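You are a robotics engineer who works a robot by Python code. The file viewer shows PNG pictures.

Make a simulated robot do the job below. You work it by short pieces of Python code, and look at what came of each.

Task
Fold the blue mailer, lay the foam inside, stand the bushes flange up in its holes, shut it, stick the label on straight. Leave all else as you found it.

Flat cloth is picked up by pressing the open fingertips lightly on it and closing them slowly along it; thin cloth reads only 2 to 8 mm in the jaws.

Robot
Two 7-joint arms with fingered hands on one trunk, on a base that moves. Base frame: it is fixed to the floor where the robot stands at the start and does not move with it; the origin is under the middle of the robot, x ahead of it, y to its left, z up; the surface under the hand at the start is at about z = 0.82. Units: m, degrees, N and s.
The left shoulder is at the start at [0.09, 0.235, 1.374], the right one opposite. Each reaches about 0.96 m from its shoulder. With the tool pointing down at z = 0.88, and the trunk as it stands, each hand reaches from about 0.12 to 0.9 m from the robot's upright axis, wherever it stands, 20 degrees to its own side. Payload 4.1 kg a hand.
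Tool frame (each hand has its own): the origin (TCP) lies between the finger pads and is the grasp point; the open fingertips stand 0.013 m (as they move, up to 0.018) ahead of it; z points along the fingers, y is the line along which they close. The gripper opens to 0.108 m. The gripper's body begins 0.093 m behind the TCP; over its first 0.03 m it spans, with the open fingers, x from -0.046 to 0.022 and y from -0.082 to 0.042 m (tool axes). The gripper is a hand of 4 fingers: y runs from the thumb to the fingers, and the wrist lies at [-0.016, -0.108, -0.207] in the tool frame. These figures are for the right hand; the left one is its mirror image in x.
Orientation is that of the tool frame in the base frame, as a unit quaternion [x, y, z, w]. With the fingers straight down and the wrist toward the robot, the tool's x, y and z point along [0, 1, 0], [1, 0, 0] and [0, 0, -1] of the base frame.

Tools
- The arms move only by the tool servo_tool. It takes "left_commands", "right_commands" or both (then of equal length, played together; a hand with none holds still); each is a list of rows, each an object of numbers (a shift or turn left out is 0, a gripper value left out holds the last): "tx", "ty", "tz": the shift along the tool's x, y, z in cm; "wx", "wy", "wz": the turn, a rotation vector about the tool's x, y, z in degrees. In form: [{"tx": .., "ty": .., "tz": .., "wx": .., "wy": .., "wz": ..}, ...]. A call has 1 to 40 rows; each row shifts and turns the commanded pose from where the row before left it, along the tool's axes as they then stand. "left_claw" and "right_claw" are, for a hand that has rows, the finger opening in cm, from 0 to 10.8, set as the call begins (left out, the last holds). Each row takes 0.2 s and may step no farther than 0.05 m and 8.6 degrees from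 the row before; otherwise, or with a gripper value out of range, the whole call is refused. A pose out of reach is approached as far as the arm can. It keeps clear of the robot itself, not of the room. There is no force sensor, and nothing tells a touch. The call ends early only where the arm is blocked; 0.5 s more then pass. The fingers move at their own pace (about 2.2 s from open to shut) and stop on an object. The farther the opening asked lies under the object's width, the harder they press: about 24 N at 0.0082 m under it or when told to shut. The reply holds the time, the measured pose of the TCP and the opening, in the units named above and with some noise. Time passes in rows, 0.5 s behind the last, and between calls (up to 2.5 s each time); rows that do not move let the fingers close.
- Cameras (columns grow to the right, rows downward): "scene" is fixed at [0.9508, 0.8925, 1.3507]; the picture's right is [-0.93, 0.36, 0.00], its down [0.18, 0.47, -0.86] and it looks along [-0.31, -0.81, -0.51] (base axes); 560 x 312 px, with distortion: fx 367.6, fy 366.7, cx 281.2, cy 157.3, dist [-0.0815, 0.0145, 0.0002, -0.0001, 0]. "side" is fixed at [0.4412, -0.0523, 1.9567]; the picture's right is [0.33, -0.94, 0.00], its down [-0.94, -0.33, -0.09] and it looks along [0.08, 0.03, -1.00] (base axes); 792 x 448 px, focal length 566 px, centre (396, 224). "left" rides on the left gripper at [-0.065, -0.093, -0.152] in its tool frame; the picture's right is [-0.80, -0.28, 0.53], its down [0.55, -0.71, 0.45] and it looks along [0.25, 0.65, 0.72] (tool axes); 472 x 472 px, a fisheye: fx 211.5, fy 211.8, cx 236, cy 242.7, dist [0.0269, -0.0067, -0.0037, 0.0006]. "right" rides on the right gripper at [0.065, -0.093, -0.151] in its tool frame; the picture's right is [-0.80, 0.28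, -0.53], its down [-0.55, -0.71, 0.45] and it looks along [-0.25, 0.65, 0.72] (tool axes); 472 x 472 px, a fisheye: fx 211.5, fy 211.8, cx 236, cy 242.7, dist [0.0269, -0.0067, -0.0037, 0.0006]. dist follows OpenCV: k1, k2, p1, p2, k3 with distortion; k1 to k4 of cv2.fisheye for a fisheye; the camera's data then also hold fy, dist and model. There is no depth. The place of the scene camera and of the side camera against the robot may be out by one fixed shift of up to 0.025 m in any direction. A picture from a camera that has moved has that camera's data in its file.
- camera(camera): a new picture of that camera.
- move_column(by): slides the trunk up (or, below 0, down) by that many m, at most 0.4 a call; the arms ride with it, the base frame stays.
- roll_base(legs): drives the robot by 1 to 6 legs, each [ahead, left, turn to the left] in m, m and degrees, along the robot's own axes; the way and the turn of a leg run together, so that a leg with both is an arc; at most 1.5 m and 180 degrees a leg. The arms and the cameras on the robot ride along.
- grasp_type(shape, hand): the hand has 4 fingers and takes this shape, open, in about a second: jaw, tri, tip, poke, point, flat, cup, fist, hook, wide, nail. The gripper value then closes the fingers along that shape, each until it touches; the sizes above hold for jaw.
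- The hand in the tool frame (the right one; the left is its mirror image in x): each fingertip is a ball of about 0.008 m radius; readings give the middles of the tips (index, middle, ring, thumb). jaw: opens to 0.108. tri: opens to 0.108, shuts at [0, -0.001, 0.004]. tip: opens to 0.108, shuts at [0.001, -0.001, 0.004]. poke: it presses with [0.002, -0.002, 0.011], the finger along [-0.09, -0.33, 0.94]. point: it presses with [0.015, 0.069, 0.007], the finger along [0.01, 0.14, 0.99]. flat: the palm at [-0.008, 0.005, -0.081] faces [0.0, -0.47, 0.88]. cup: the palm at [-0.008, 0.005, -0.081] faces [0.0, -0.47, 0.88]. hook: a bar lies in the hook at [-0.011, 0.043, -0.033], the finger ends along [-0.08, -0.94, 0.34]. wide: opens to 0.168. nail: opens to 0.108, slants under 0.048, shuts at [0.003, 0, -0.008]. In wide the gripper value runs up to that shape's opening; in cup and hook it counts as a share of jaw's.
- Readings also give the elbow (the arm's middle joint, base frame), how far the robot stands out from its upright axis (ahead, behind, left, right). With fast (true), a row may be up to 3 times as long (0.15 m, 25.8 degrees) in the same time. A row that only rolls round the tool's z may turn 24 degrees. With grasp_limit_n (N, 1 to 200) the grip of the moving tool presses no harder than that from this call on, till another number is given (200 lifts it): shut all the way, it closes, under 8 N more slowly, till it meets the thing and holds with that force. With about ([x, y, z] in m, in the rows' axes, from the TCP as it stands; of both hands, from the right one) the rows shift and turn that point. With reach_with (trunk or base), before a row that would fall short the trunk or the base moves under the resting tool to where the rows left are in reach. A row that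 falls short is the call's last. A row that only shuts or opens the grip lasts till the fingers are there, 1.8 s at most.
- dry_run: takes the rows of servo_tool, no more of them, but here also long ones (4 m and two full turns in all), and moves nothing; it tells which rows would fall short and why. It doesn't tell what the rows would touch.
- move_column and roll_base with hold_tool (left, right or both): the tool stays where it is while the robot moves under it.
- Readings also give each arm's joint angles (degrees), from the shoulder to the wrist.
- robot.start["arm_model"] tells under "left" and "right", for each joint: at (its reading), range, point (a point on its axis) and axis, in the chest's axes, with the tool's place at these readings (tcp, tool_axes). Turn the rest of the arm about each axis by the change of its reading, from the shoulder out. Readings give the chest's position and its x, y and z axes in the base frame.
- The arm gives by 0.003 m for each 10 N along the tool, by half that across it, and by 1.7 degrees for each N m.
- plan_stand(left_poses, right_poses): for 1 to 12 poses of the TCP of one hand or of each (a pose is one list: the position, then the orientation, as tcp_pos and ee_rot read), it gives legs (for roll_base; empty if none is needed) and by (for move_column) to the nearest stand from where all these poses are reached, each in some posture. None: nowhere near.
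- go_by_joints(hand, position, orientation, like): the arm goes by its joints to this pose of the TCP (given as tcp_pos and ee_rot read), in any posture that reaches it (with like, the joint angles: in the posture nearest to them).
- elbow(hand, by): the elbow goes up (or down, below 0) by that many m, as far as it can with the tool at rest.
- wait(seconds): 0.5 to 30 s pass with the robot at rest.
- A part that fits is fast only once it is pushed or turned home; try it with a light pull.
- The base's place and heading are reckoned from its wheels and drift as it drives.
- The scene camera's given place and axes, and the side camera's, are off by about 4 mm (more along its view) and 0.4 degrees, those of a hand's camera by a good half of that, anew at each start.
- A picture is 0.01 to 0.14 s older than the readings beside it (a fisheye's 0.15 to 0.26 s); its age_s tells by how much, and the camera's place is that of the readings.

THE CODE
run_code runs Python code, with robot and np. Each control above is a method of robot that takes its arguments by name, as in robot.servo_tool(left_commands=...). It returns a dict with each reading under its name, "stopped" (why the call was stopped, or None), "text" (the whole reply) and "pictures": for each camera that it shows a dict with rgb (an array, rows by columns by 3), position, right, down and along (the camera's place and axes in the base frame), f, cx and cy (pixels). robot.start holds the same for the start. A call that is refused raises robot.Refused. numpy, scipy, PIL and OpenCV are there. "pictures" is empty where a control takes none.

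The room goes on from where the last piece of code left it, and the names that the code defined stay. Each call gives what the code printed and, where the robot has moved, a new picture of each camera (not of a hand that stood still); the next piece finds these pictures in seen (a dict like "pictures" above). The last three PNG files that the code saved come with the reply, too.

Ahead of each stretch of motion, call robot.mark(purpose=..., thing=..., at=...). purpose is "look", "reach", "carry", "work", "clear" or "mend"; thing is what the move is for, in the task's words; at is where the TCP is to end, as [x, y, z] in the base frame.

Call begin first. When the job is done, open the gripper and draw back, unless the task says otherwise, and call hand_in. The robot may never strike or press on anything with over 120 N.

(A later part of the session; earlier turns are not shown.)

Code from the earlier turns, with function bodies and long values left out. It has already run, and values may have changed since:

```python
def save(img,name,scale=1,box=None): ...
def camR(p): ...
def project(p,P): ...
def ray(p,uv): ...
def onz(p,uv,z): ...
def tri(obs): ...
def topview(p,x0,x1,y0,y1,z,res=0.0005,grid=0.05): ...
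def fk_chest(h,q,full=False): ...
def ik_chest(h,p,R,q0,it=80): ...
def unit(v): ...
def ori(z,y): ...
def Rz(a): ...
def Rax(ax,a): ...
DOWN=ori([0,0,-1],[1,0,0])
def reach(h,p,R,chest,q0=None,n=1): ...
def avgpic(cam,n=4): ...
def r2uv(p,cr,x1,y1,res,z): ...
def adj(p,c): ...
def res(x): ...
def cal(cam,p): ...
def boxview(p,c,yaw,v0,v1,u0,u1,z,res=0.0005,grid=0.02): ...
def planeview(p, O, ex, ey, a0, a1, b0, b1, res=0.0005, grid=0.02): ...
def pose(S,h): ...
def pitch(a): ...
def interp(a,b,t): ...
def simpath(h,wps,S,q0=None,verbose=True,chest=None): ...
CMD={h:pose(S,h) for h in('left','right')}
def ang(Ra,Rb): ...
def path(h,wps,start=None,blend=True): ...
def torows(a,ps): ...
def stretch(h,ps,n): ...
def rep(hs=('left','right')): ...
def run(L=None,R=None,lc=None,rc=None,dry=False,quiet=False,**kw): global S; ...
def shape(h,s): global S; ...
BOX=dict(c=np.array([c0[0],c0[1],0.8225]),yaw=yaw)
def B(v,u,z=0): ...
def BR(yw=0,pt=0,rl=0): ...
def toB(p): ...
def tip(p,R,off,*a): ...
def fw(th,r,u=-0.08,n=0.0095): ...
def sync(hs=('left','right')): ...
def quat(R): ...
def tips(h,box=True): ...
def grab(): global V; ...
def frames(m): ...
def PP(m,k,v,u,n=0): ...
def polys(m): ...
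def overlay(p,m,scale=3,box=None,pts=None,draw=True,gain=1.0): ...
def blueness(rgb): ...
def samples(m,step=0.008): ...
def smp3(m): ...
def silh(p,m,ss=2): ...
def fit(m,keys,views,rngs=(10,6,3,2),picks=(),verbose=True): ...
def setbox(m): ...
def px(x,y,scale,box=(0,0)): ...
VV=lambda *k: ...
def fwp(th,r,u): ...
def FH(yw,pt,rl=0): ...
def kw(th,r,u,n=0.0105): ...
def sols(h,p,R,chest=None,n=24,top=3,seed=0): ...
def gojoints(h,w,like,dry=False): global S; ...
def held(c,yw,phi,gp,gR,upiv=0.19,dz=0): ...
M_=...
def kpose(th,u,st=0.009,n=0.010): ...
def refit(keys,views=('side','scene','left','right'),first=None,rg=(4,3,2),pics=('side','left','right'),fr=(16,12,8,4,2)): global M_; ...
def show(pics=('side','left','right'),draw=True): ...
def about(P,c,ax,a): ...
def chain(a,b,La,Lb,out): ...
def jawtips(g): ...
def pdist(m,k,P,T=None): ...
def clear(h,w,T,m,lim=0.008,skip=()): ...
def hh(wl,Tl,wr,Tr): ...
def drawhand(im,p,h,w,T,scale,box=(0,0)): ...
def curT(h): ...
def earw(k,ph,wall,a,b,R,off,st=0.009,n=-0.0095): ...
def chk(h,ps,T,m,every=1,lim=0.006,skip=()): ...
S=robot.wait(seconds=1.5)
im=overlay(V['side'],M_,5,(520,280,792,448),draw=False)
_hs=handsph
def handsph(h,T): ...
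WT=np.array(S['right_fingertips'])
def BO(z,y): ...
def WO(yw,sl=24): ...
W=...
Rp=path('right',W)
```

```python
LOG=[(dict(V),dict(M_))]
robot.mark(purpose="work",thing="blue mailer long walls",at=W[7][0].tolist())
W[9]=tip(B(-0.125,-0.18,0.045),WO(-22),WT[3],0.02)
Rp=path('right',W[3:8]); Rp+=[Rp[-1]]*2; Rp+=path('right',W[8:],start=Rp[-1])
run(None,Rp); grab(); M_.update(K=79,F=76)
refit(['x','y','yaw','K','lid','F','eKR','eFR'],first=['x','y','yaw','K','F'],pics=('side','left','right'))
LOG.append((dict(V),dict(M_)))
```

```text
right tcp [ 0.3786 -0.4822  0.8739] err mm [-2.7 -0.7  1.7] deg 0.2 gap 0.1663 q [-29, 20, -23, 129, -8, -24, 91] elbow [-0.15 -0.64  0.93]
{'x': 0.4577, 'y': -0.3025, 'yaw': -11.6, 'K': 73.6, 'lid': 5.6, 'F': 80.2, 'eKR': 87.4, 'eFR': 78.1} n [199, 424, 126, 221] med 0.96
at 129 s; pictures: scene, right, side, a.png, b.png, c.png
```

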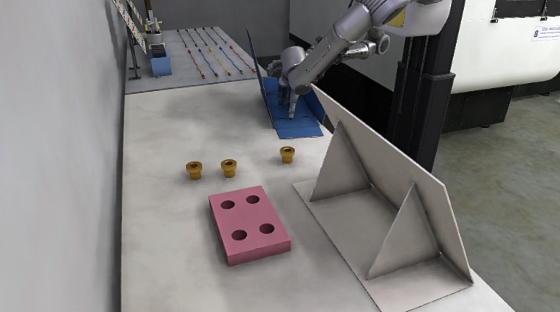

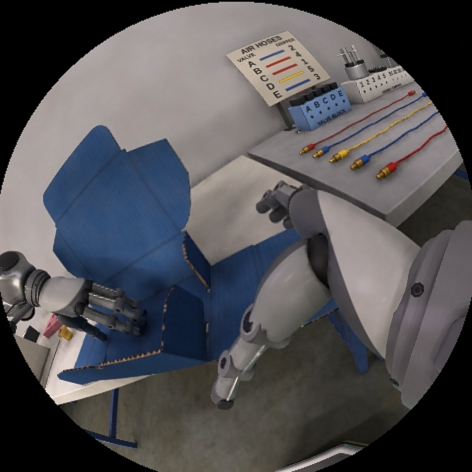

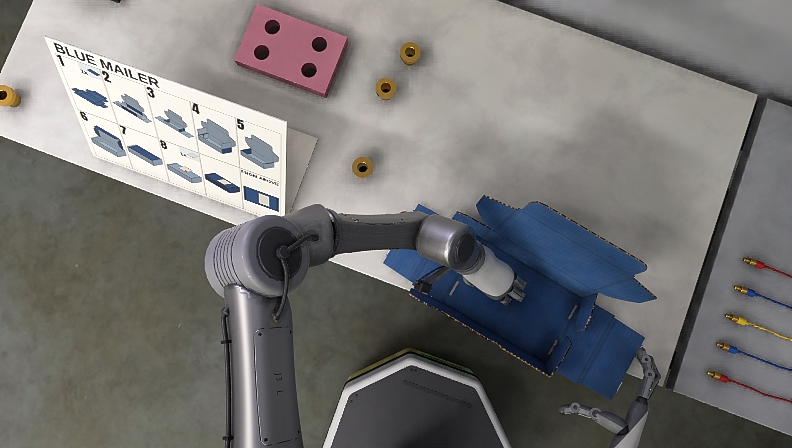

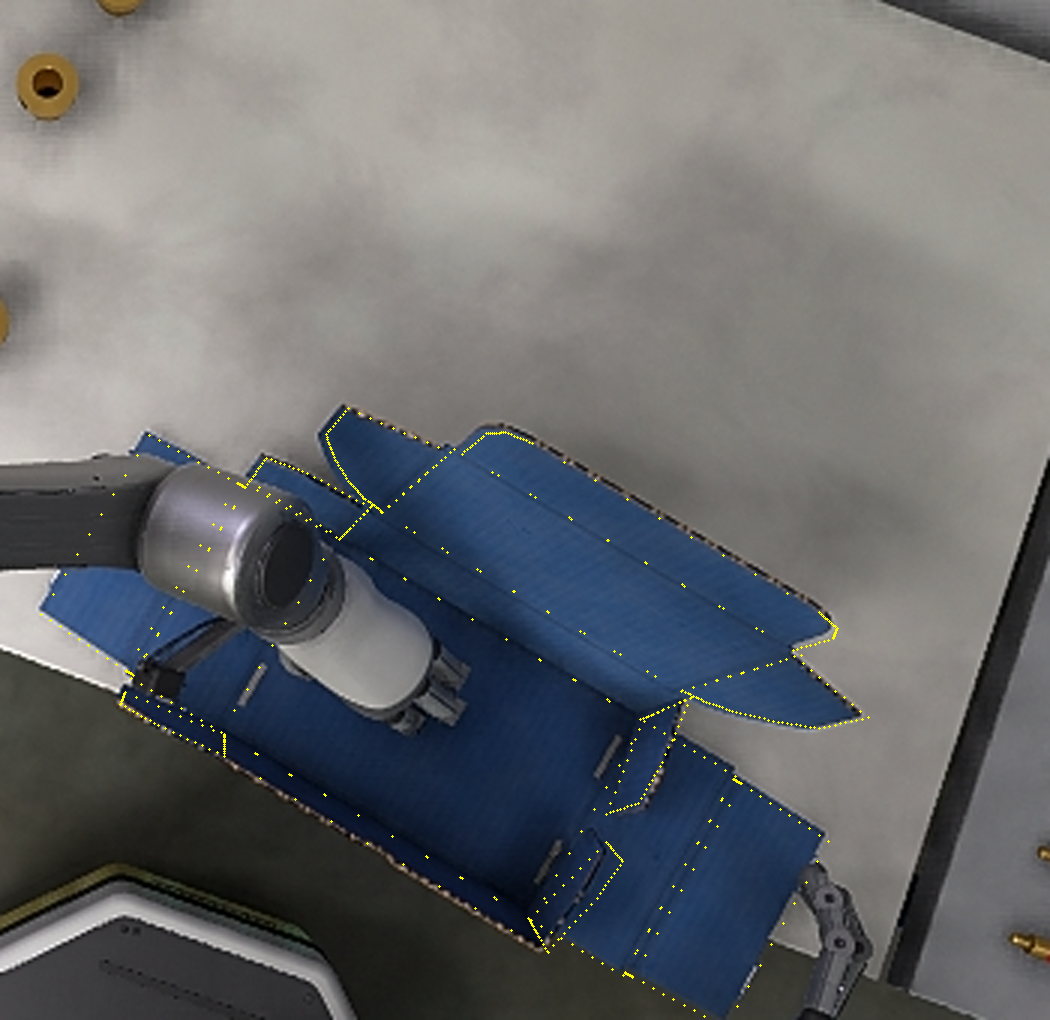

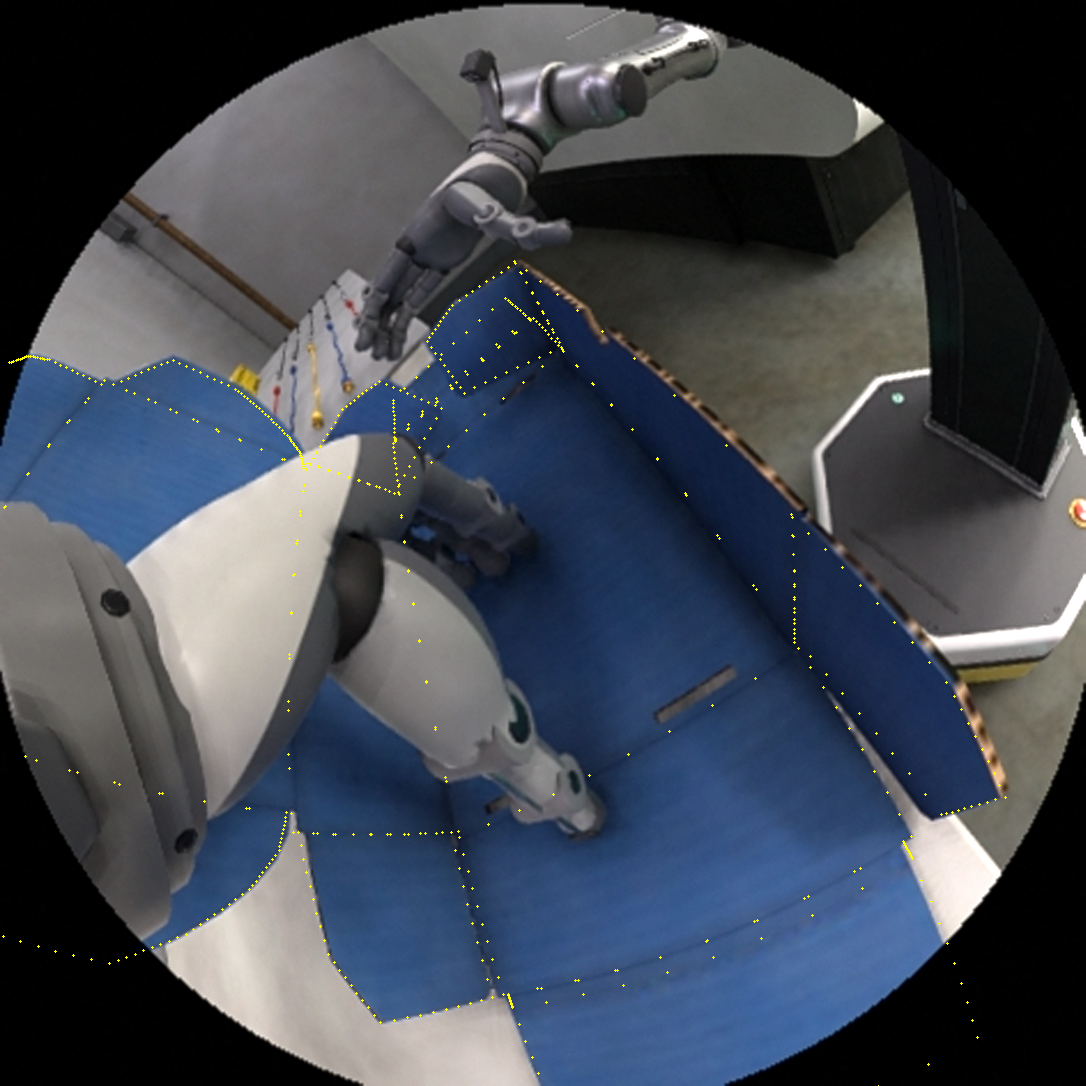

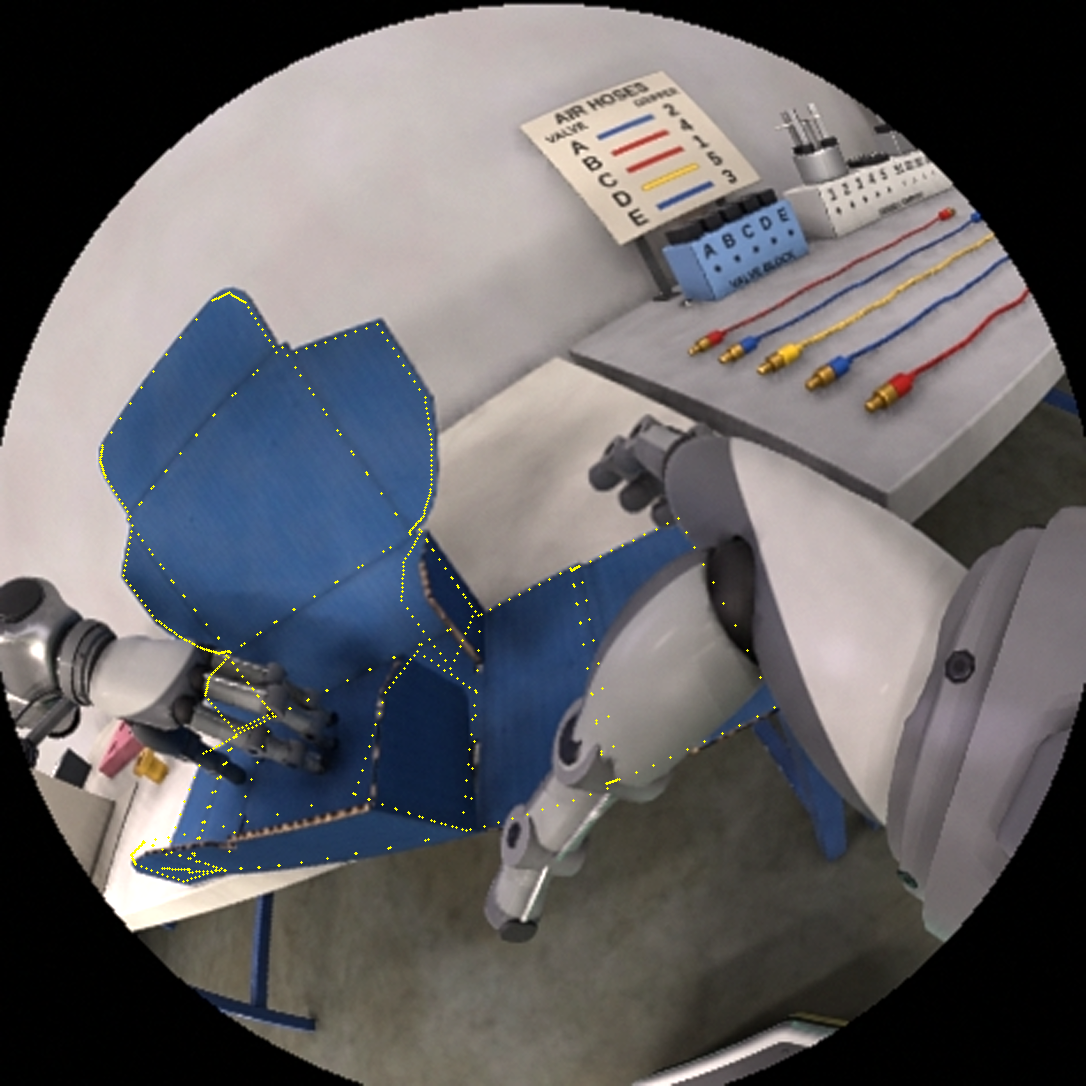

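```python
M_.update(K=79,lid=-1,F=79,eKR=77,eFR=84,y=-0.300)
M_=fit(M_,['x','y','yaw','K','F'],VV('side','scene','right'),(4,3,2)); setbox(M_)
def touch(h,w,T,m,k,pen=0.0,parts=('idxT','midT','rngT')):
    nm,C,r=handsph(h,T); sel=np.array([n in parts for n in nm]); Fr=frames(m); n=Fr[k][0][:,2]; p=np.array(w[0])-0.03*n
    for i in range(60):
        d=(pdist(m,k,C[sel]@w[1].T+p,Fr)-r[sel]-0.0012).min()+pen
        if d<2e-4: break
        p=p+n*max(d*0.7,1e-4)
    return (p,w[1])+tuple(w[2:])
def SO(sd,pt,rl,yw=0):
    # hand at the side sd (+1 left, -1 right): y inward, pitched pt, tipped forward by rl
    return Rz(BOX['yaw']+yw)@pitch(rl)@Rz(-90*sd)@pitch(pt)@DOWN
def flapw(h,al,be,v,R,g,d=0.048,st=0.012,pen=0.0):
    n='L' if h=='left' else 'R'; sd=1 if h=='left' else -1; m=dict(M_); m['o'+n]=al; m['t'+n]=be/2; m['i'+n]=be/2
    T=jawtips(g); off=T[1]*[-sd,1,1]
    w=tip(PP(m,'i'+n,v,sd*(0.196+d),-0.0095),R,off,st,6)
    return touch(h,w,T,m,'i'+n,pen),m
g=0.055
W=[flapw('right',0,0,-0.052,SO(-1,25,78),g,0.04),flapw('right',15,0,-0.048,SO(-1,27,70),g,0.042),flapw('right',35,0,-0.03,SO(-1,32,50),g,0.045),flapw('right',60,0,-0.01,SO(-1,38,25),g),flapw('right',80,0,0.003,SO(-1,38,8),g),flapw('right',91,0,0.005,SO(-1,36,0),g),
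   flapw('right',91,30,0.005,SO(-1,33,0),g),flapw('right',91,60,0.005,SO(-1,30,0),g),flapw('right',90,90,0.005,SO(-1,28,0),g)]
for w,m in W:
    print(np.round(toB(w[0]),3),'thumb',np.round(toB(w[0]+w[1]@jawtips(g)[3]),3),clear('right',w,jawtips(g),m,0.012),hh(CMD['left'],jawtips(.108),w,jawtips(g)))
w0=W[0][0]; preW=[(w0[0]+Rz(BOX['yaw'])@[-0.055,-0.005,0.03],SO(-1,15,72),0.025),(w0[0]+Rz(BOX['yaw'])@[-0.045,0,-0.008],w0[1],0.015),(w0[0]+[0,0,-0.008],w0[1],0.015)]
pre=path('right',preW); chk('right',pre,jawtips(g),M_,lim=0.01)
simpath('right',preW+[w for w,m in W],S)
Rp=pre+path('right',[w for w,m in W[:6]],start=pre[-1]); print(len(pre),len(Rp)); d=run(None,Rp,dry=True)
```

```text
{'x': 0.4601, 'y': -0.2999, 'yaw': -11.4, 'K': 78.6, 'F': 79.5} n [203, 358, 163] med 0.8
[-0.043 -0.27  -0.047] thumb [-0.026 -0.301 -0.049] ['iR:rngT 0'] midT-rngT 236
[-0.04  -0.277 -0.021] thumb [-0.022 -0.308 -0.027] ['iR:rngT 0'] mid-rngT 237
[-0.025 -0.274  0.019] thumb [-0.008 -0.302  0.006] ['iR:rng -2', 'table:thbT 0'] mid-midT 228
[-0.011 -0.229  0.076] thumb [-0.    -0.255  0.055] ['iR:midT 0'] mid-midT 188
[-0.004 -0.183  0.099] thumb [ 0.    -0.209  0.076] ['iR:midT 0'] mid-midT 151
[-0.005 -0.158  0.106] thumb [-0.004 -0.185  0.083] ['iR:midT 0'] mid-midT 130
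[-0.005 -0.132  0.105] thumb [-0.004 -0.16   0.083] ['iR:midT 0'] mid-midT 106
[-0.005 -0.111  0.091] thumb [-0.004 -0.14   0.072] ['eFR:thbT 12', 'iR:idxT 0'] mid-midT 79
[-0.005 -0.101  0.07 ] thumb [-0.004 -0.131  0.051] ['eFR:thbT 1', 'eKR:thbT 10', 'oR:thbT 2', 'tR:thbT 8', 'iR:idxT 0'] mid-midT 59
  row 4 ['iR:thbT 8']
  row 5 ['iR:thbT 5']
  row 6 ['iR:thbT 4']
  row 7 ['iR:thbT 4']
  row 8 ['iR:thbT 6']
  row 9 ['iR:thbT 8']
  row 14 ['iR:idxT 10']
  row 15 ['iR:idxT 7']
  row 16 ['iR:idxT 7']
  row 17 ['iR:midT 9']
  row 18 ['iR:midT 9']
  row 26 ['iR:rngT 8']
right [ 0.31  -0.55   0.807] [-36.  22.  -5. 106. -63.  41.  -5.] err 0.0000 elbow [-0.2  -0.65  0.96] wrist [ 0.12 -0.67  0.88]
right [ 0.321 -0.547  0.769] [-29.  21.  -5.  92. -56.  56. -19.] err 0.0002 elbow [-0.15 -0.66  0.94] wrist [ 0.15 -0.7   0.81]
right [ 0.365 -0.556  0.769] [-23.  22.  -5.  88. -56.  56. -17.] err 0.0000 elbow [-0.12 -0.67  0.93] wrist [ 0.2  -0.71  0.81]
right [ 0.365 -0.556  0.777] [-24.  23.  -5.  90. -56.  55. -16.] err 0.0000 elbow [-0.12 -0.67  0.93] wrist [ 0.2  -0.71  0.82]
right [ 0.366 -0.564  0.802] [-23.  30.  -6.  95. -57.  52.  -2.] err 0.0000 elbow [-0.11 -0.71  0.95] wrist [ 0.21 -0.73  0.86]
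right [ 0.382 -0.563  0.842] [-17.  43. -11.  99. -55.  51.  28.] err 0.0001 elbow [-0.06 -0.79  0.98] wrist [ 0.26 -0.75  0.93]
right [ 0.404 -0.522  0.899] [ -4.  52. -20. 102. -51.  50.  60.] err 0.0002 elbow [ 0.02 -0.83  1.02] wrist [ 0.34 -0.73  0.99]
right [ 0.42  -0.478  0.923] [  7.  55. -29. 102. -50.  47.  82.] err 0.0001 elbow [ 0.08 -0.83  1.03] wrist [ 0.38 -0.69  1.02]
right [ 0.424 -0.454  0.929] [ 13.  56. -34. 102. -51.  45.  93.] err 0.0000 elbow [ 0.11 -0.83  1.04] wrist [ 0.4  -0.66  1.03]
right [ 0.429 -0.428  0.928] [ 17.  56. -39. 103. -56.  42.  99.] err 0.0000 elbow [ 0.14 -0.83  1.05] wrist [ 0.4  -0.63  1.04]
right [ 0.433 -0.407  0.915] [ 21.  55. -43. 102. -61.  39. 104.] err 0.0000 elbow [ 0.16 -0.82  1.05] wrist [ 0.41 -0.6   1.04]
right [ 0.435 -0.398  0.893] [ 23.  53. -46. 101. -64.  38. 106.] err 0.0000 elbow [ 0.17 -0.81  1.05] wrist [ 0.41 -0.59  1.03]
27 47
every row is in reach
right fingertips at the last pose, as now bent (base frame): [[0.425, -0.391, 0.999], [0.444, -0.394, 1.0], [0.46, -0.4, 1.003], [0.415, -0.536, 0.89]]
at 129 s; pictures: scene, side
```

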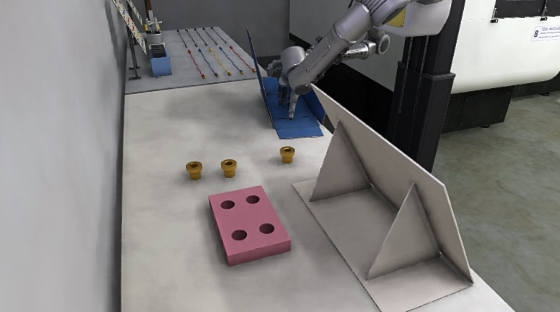

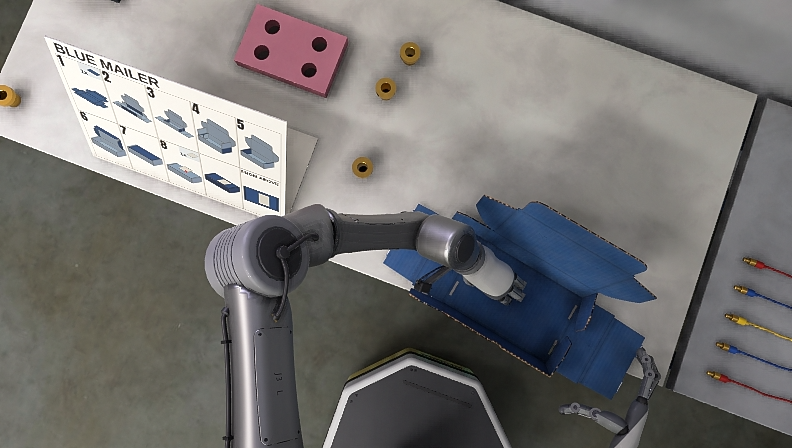

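```python
W[2]=flapw('right',35,0,-0.044,SO(-1,32,50),g,0.045); W[1]=flapw('right',15,0,-0.054,SO(-1,27,70),g,0.042); W[3]=flapw('right',60,0,-0.016,SO(-1,38,25),g)
preW=[(w0[0]+Rz(BOX['yaw'])@[-0.08,0.03,0.085],SO(-1,25,60),0.03),(w0[0]+Rz(BOX['yaw'])@[-0.07,0,0.0],w0[1],0.025),(w0[0]+Rz(BOX['yaw'])@[-0.045,0,-0.008],w0[1],0.02),(w0[0]+[0,0,-0.008],w0[1],0.015)]
pre=path('right',preW); chk('right',pre[:3],jawtips(.108),M_,lim=0.012); chk('right',pre,jawtips(g),M_,lim=0.01)
for w,m in W[:4]: print(clear('right',w,jawtips(g),m,0.012))
Rp=pre+path('right',[w for w,m in W[:5]],start=pre[-1]); print(len(pre),len(Rp)); d=run(None,Rp,dry=True)
if 'every row' in d['text']:
    robot.mark(purpose="reach",thing="blue mailer right side wall",at=pre[-1][0].tolist())
    shape('right','jaw'); run(None,pre,rc=5.5)
    robot.mark(purpose="work",thing="blue mailer right side wall",at=Rp[-1][0].tolist())
    run(None,Rp[len(pre):]); grab(); rep(('left',)); M_.update(oR=78)
    refit(['x','y','yaw','K','F','oR','iR'],views=('side','scene','right'),first=['x','y','yaw','oR'],pics=('side','left','right'))
```

```text
row 28 ['iR:rngT 8']
['iR:rngT 0']
['iR:rngT 0']
['iR:rng -2']
['iR:midT 0']
29 47
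every row is in reach
right fingertips at the last pose, as now bent (base frame): [[0.411, -0.415, 0.993], [0.429, -0.418, 0.996], [0.445, -0.424, 1.002], [0.417, -0.56, 0.883]]
right jaw 0.1066 [[0.009, 0.0628, 0.0028], [-0.0095, 0.0631, 0.0036], [-0.0275, 0.0653, -0.001], [-0.0077, -0.0615, 0.0023]]
right tcp [ 0.3632 -0.5567  0.7687] err mm [-1.5 -0.9 -0.3] deg 0.1 gap 0.0544 q [-24, 25, -8, 90, -52, 52, -19] elbow [-0.12 -0.69  0.93]
right tcp [ 0.4179 -0.4783  0.9238] err mm [-1.9 -0.3  0.9] deg 0.3 gap 0.0552 q [8, 59, -34, 104, -45, 43, 78] elbow [ 0.09 -0.85  1.06]
left tcp [ 0.4756 -0.2308  0.835 ] err mm [ 2.4 -2.1  8.5] deg 2.1 gap 0.1049 q [79, 45, -118, 92, -28, 23, 83] elbow [0.38 0.11 1.25]
{'x': 0.4573, 'y': -0.3048, 'yaw': -12.0, 'K': 76.5, 'F': 80.0, 'oR': 97.3, 'iR': -23.8} n [154, 291, 99] med 0.51
at 141 s; pictures: scene, right, side, a.png, b.png, c.png
```

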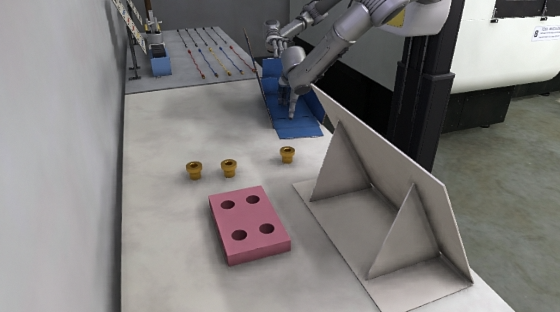

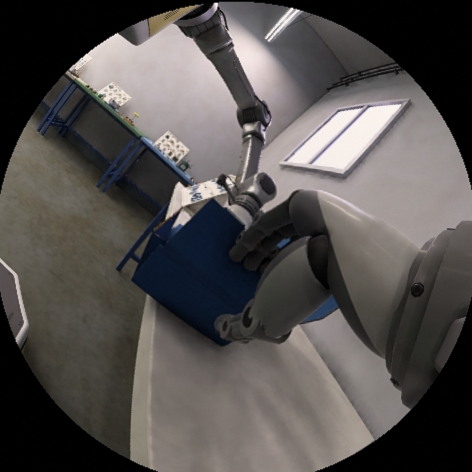

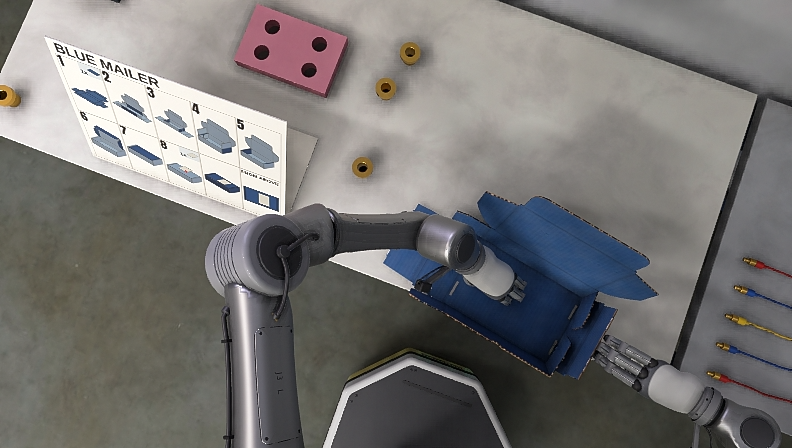

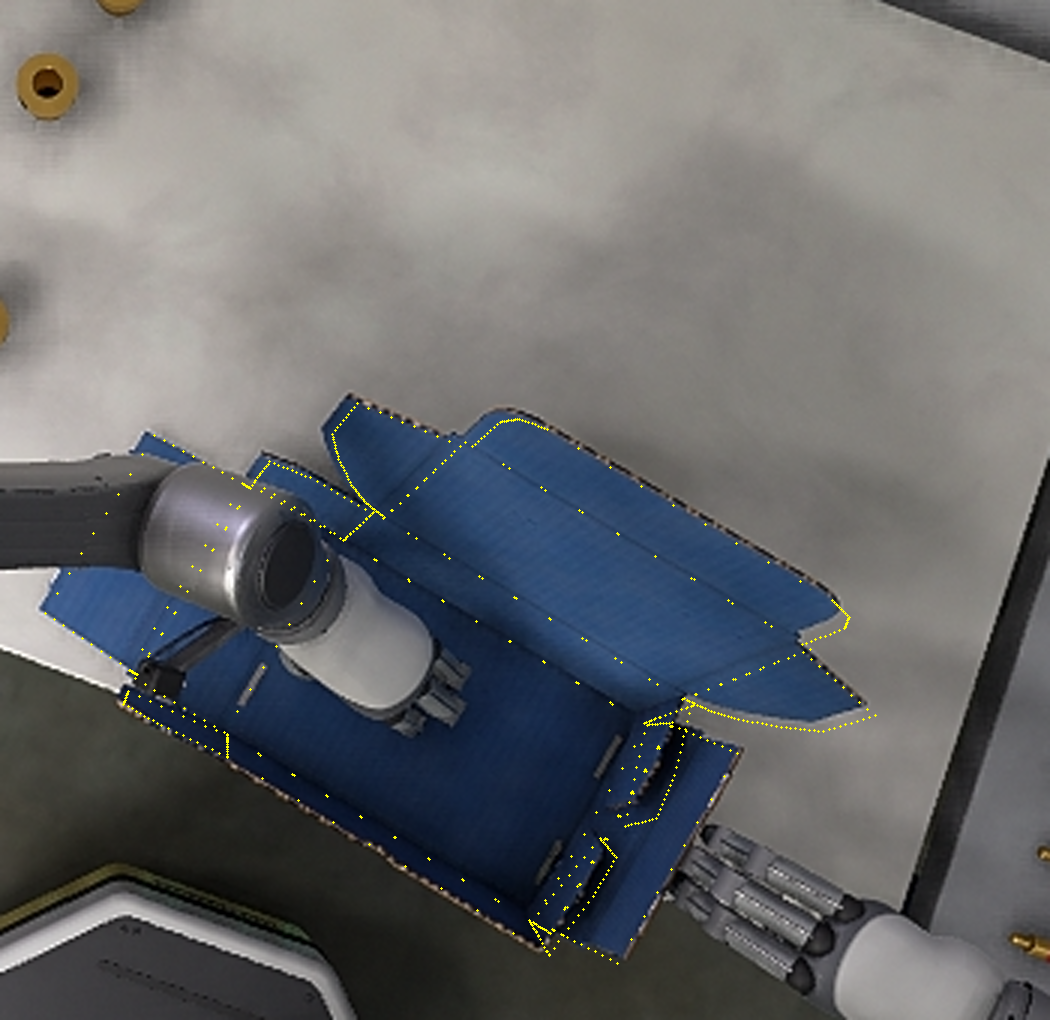

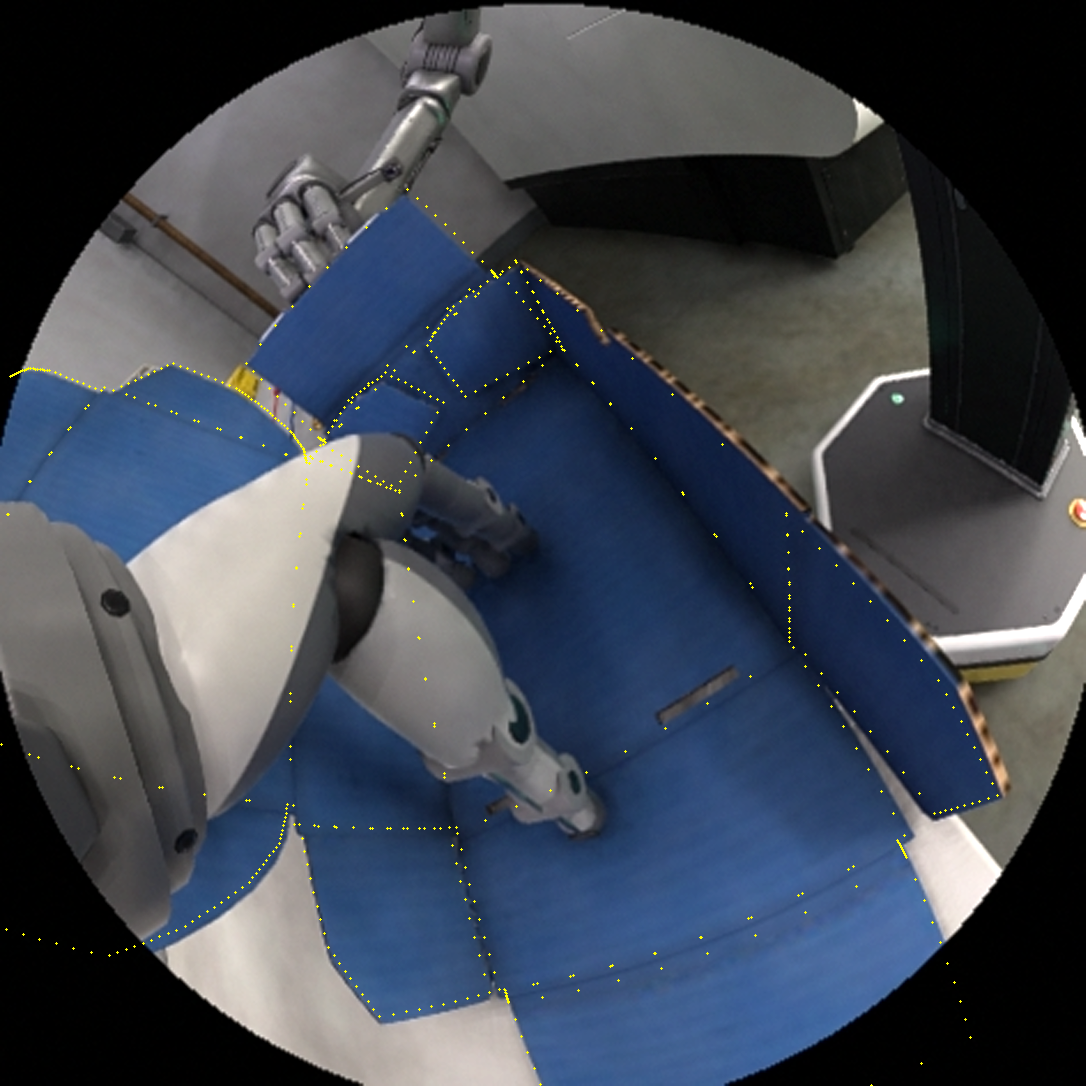

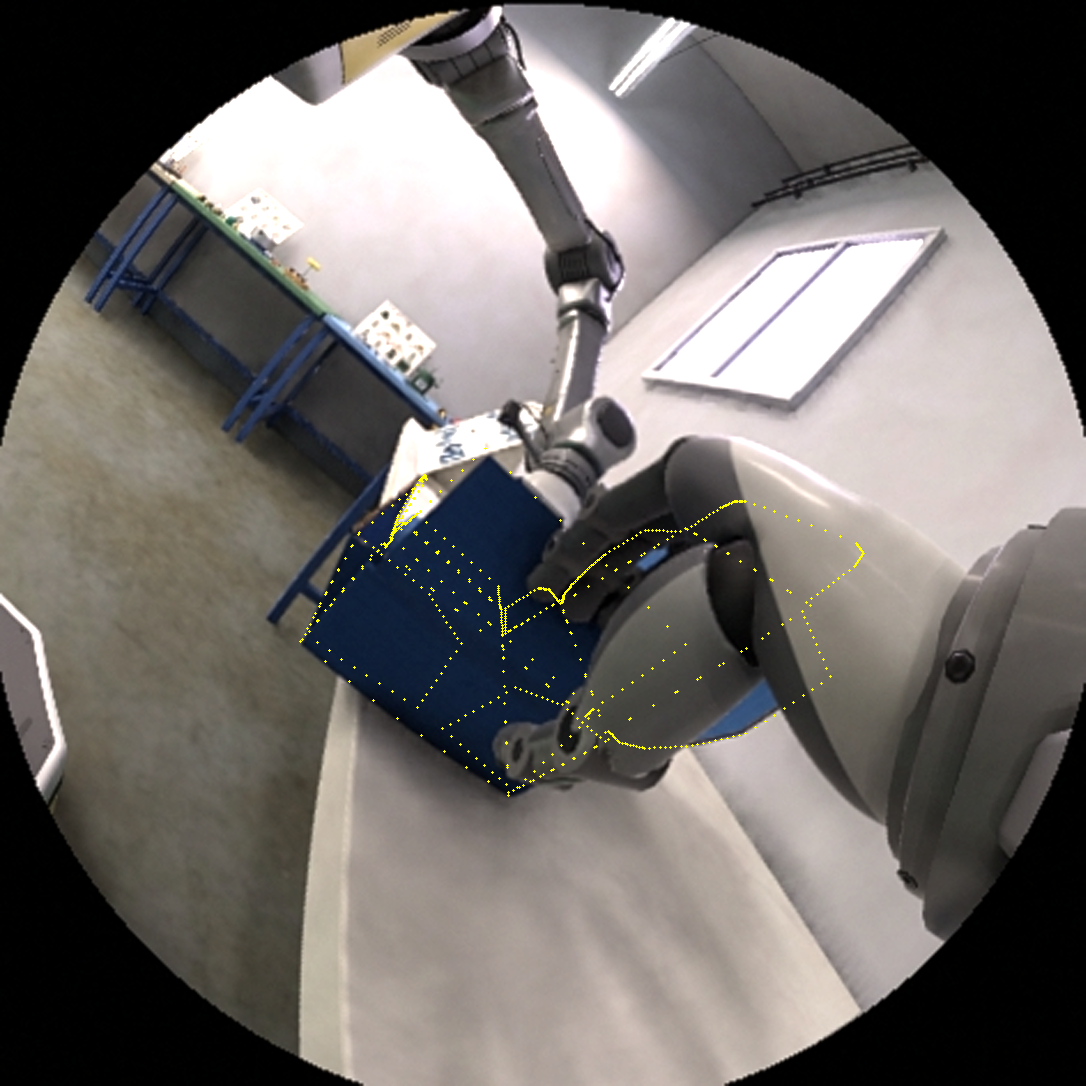

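```python
M_.update(oR=80,iR=0,x=0.4601,y=-0.2999,yaw=-11.4)
M_=fit(M_,['x','y','yaw','K','F','oR'],VV('side','scene'),(4,3,2)); setbox(M_)
W2=[flapw('right',91,0,0.005,SO(-1,36,0),g,st=0.008),flapw('right',92,25,0.005,SO(-1,34,0),g,st=0.008),flapw('right',92,45,0.005,SO(-1,32,0),g,st=0.008)]
Rp=path('right',[w for w,m in W2])
robot.mark(purpose="work",thing="blue mailer right side wall",at=Rp[-1][0].tolist())
run(None,Rp); grab(); rep(('left',)); M_.update(oR=93,tR=20,iR=20,eKR=92,eFR=92)
ZB=(500,250,650,400)
def zoom(draw=False):
    save(np.hstack([overlay(V['side'],M_,5,ZB,draw=False,gain=1.5),overlay(V['side'],M_,5,ZB,gain=1.5)]),'a.png'); save(overlay(V['left'],M_,6,(90,60,270,240),draw=draw,gain=1.7),'b.png'); save(overlay(V['right'],M_,3.5,(70,140,370,400),draw=draw,gain=1.5),'c.png')
zoom(True)
```

```text
{'x': 0.4601, 'y': -0.2987, 'yaw': -11.6, 'K': 76.7, 'F': 79.8, 'oR': 83.9} n [198, 289] med 0.52
right tcp [ 0.4296 -0.4148  0.9238] err mm [-1.9 -1.1  1.7] deg 0.4 gap 0.0551 q [22, 59, -48, 105, -52, 34, 98] elbow [ 0.16 -0.84  1.07]
left tcp [ 0.475  -0.2306  0.8339] err mm [ 1.8 -1.9  7.4] deg 1.9 gap 0.1043 q [79, 45, -118, 92, -28, 23, 83] elbow [0.38 0.11 1.25]
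at 143 s; pictures: scene, right, side, a.png, b.png, c.png
```

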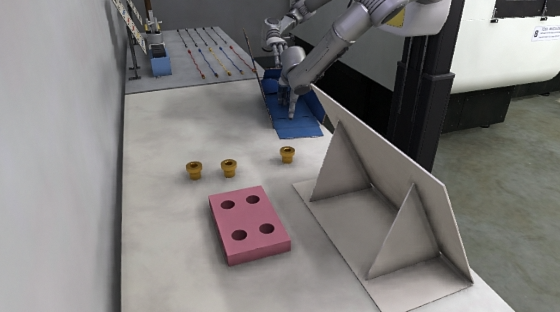

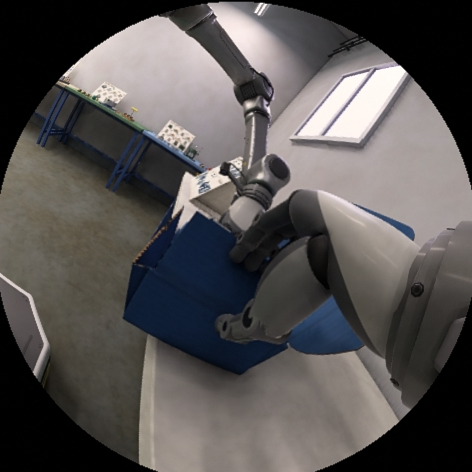

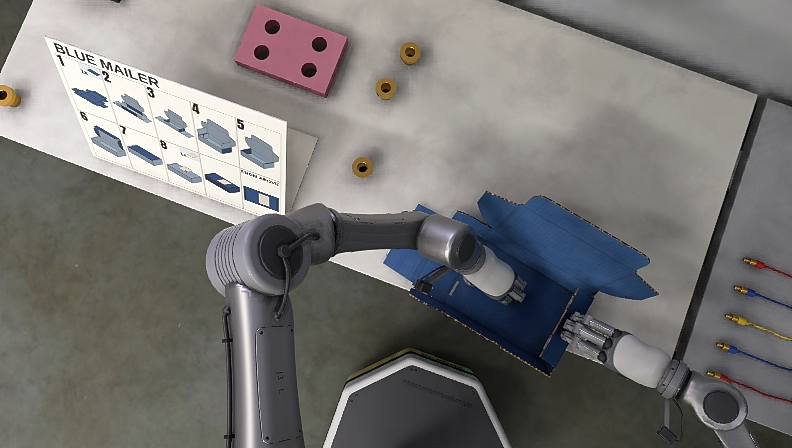

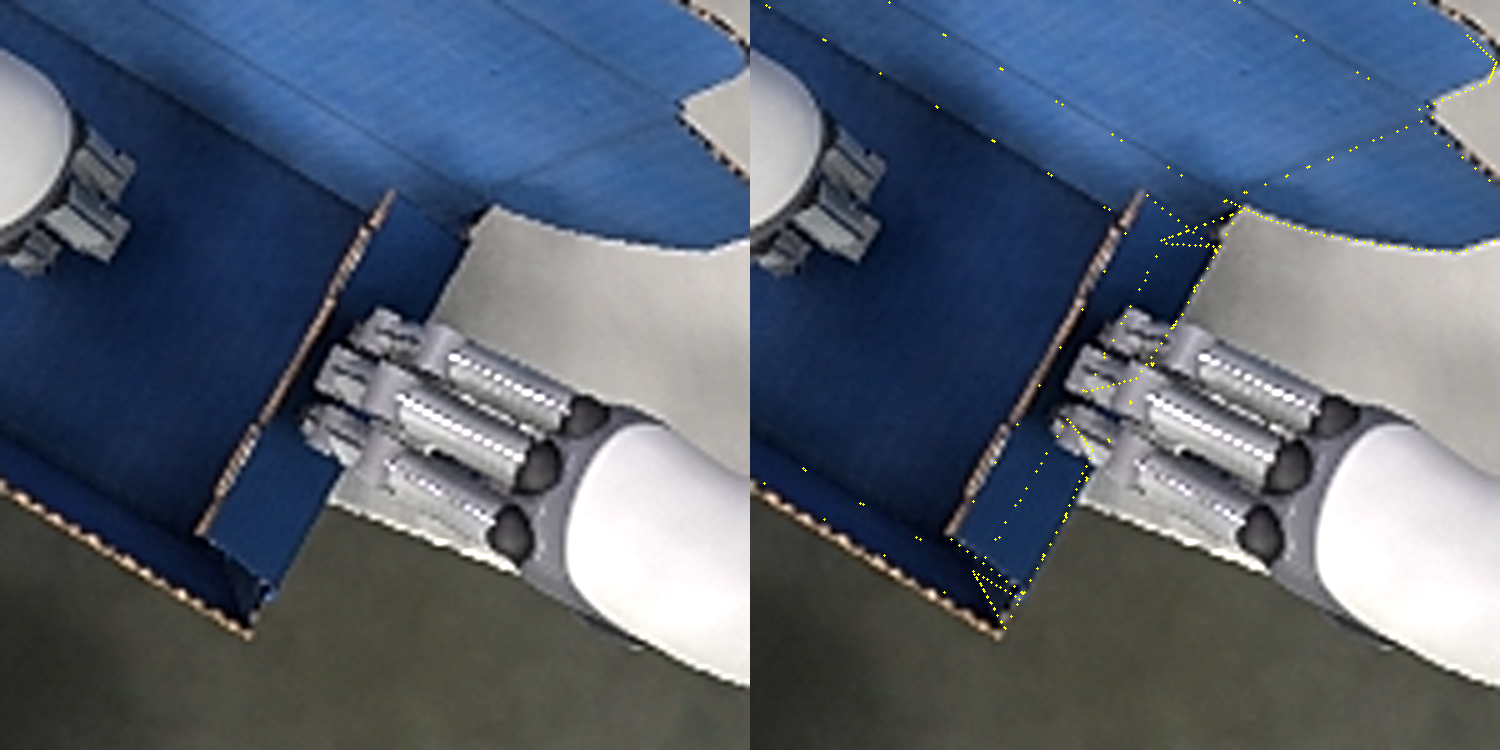

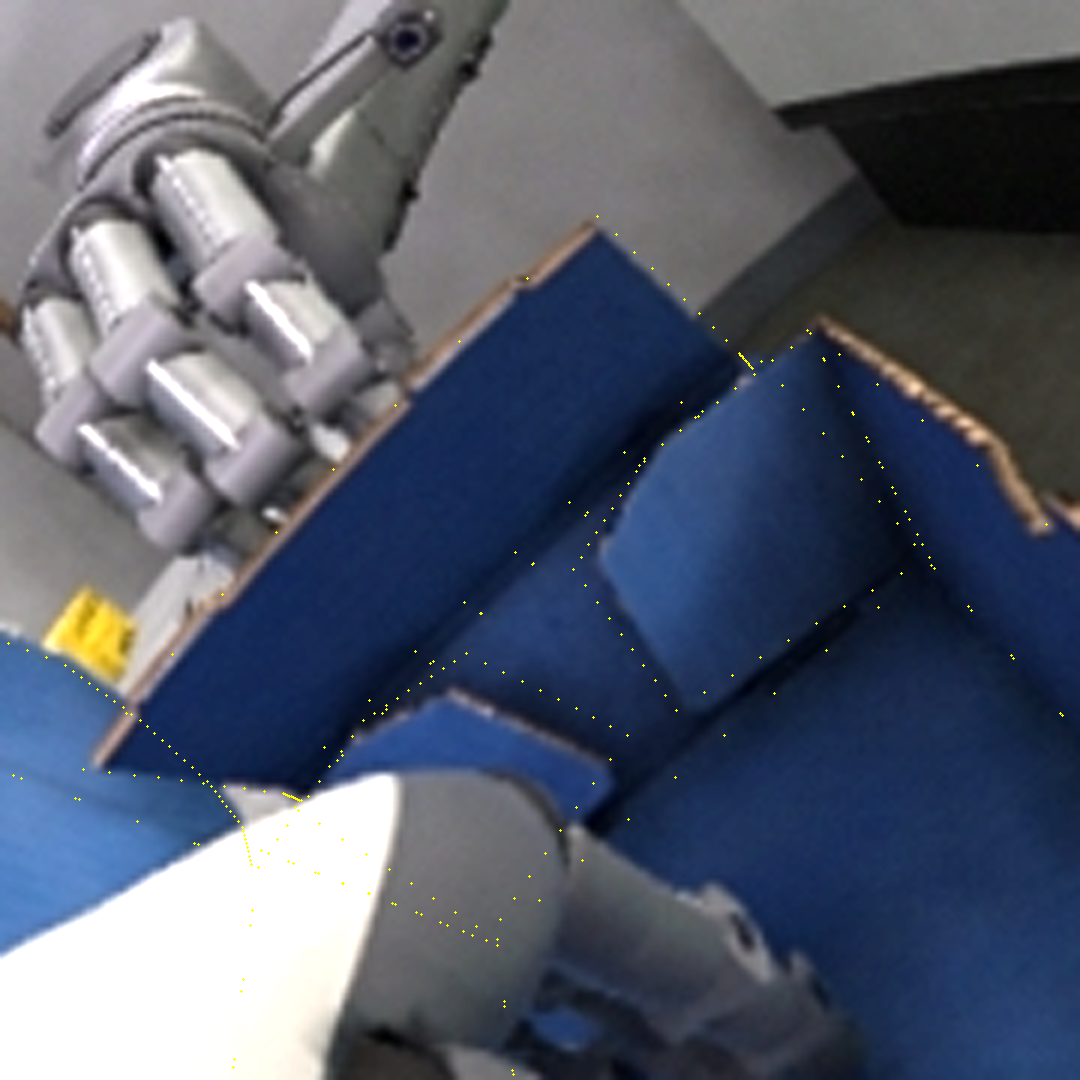

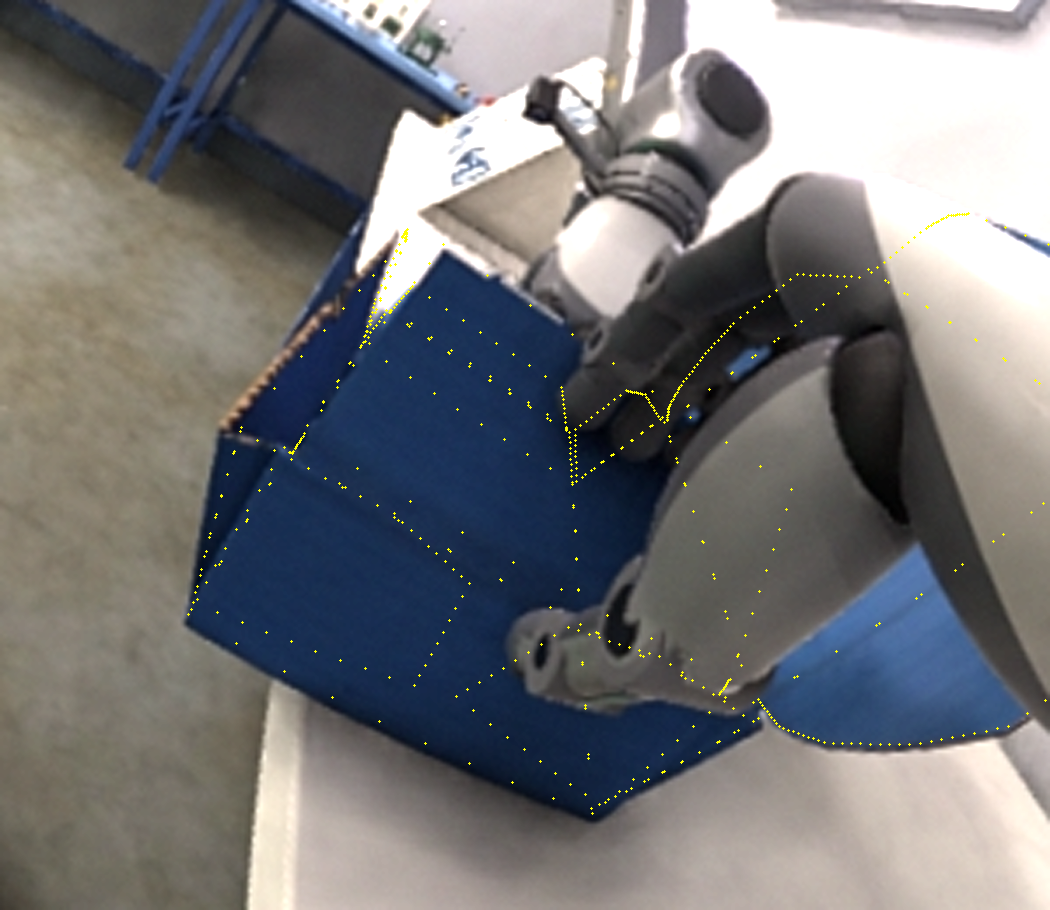

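```python
W2=[flapw('right',91,62,0.005,SO(-1,30,0),g,st=0.007),flapw('right',88,80,0.005,SO(-1,28,0),g,st=0.007),flapw('right',86,96,0.005,SO(-1,26,0),g,st=0.007)]
for w,m in W2: print(clear('right',w,jawtips(g),m,0.012))
Rp=path('right',[w for w,m in W2])
robot.mark(purpose="work",thing="blue mailer right side wall",at=Rp[-1][0].tolist())
run(None,Rp); grab(); print(tips('right')); M_.update(oR=88,tR=47,iR=47,eKR=90,eFR=90)
zoom(True)
```

```text
['oR:thbT 11', 'tR:thbT 11', 'iR:idxT 0']
['oR:thbT 5', 'tR:thbT 7', 'iR:idxT 0']
['oR:thbT 4', 'tR:thbT 8', 'iR:idxT 0']
right tcp [ 0.4321 -0.4011  0.8975] err mm [-1.9  0.4  4.9] deg 0.8 gap 0.0557 q [27, 58, -55, 104, -59, 31, 104] elbow [ 0.19 -0.83  1.08]
[[-0.0157 -0.0726  0.0863]
 [ 0.003  -0.0708  0.0864]
 [ 0.02   -0.0737  0.0906]
 [-0.0035 -0.1363  0.0548]]
at 145 s; pictures: scene, right, side, a.png, b.png, c.png
```

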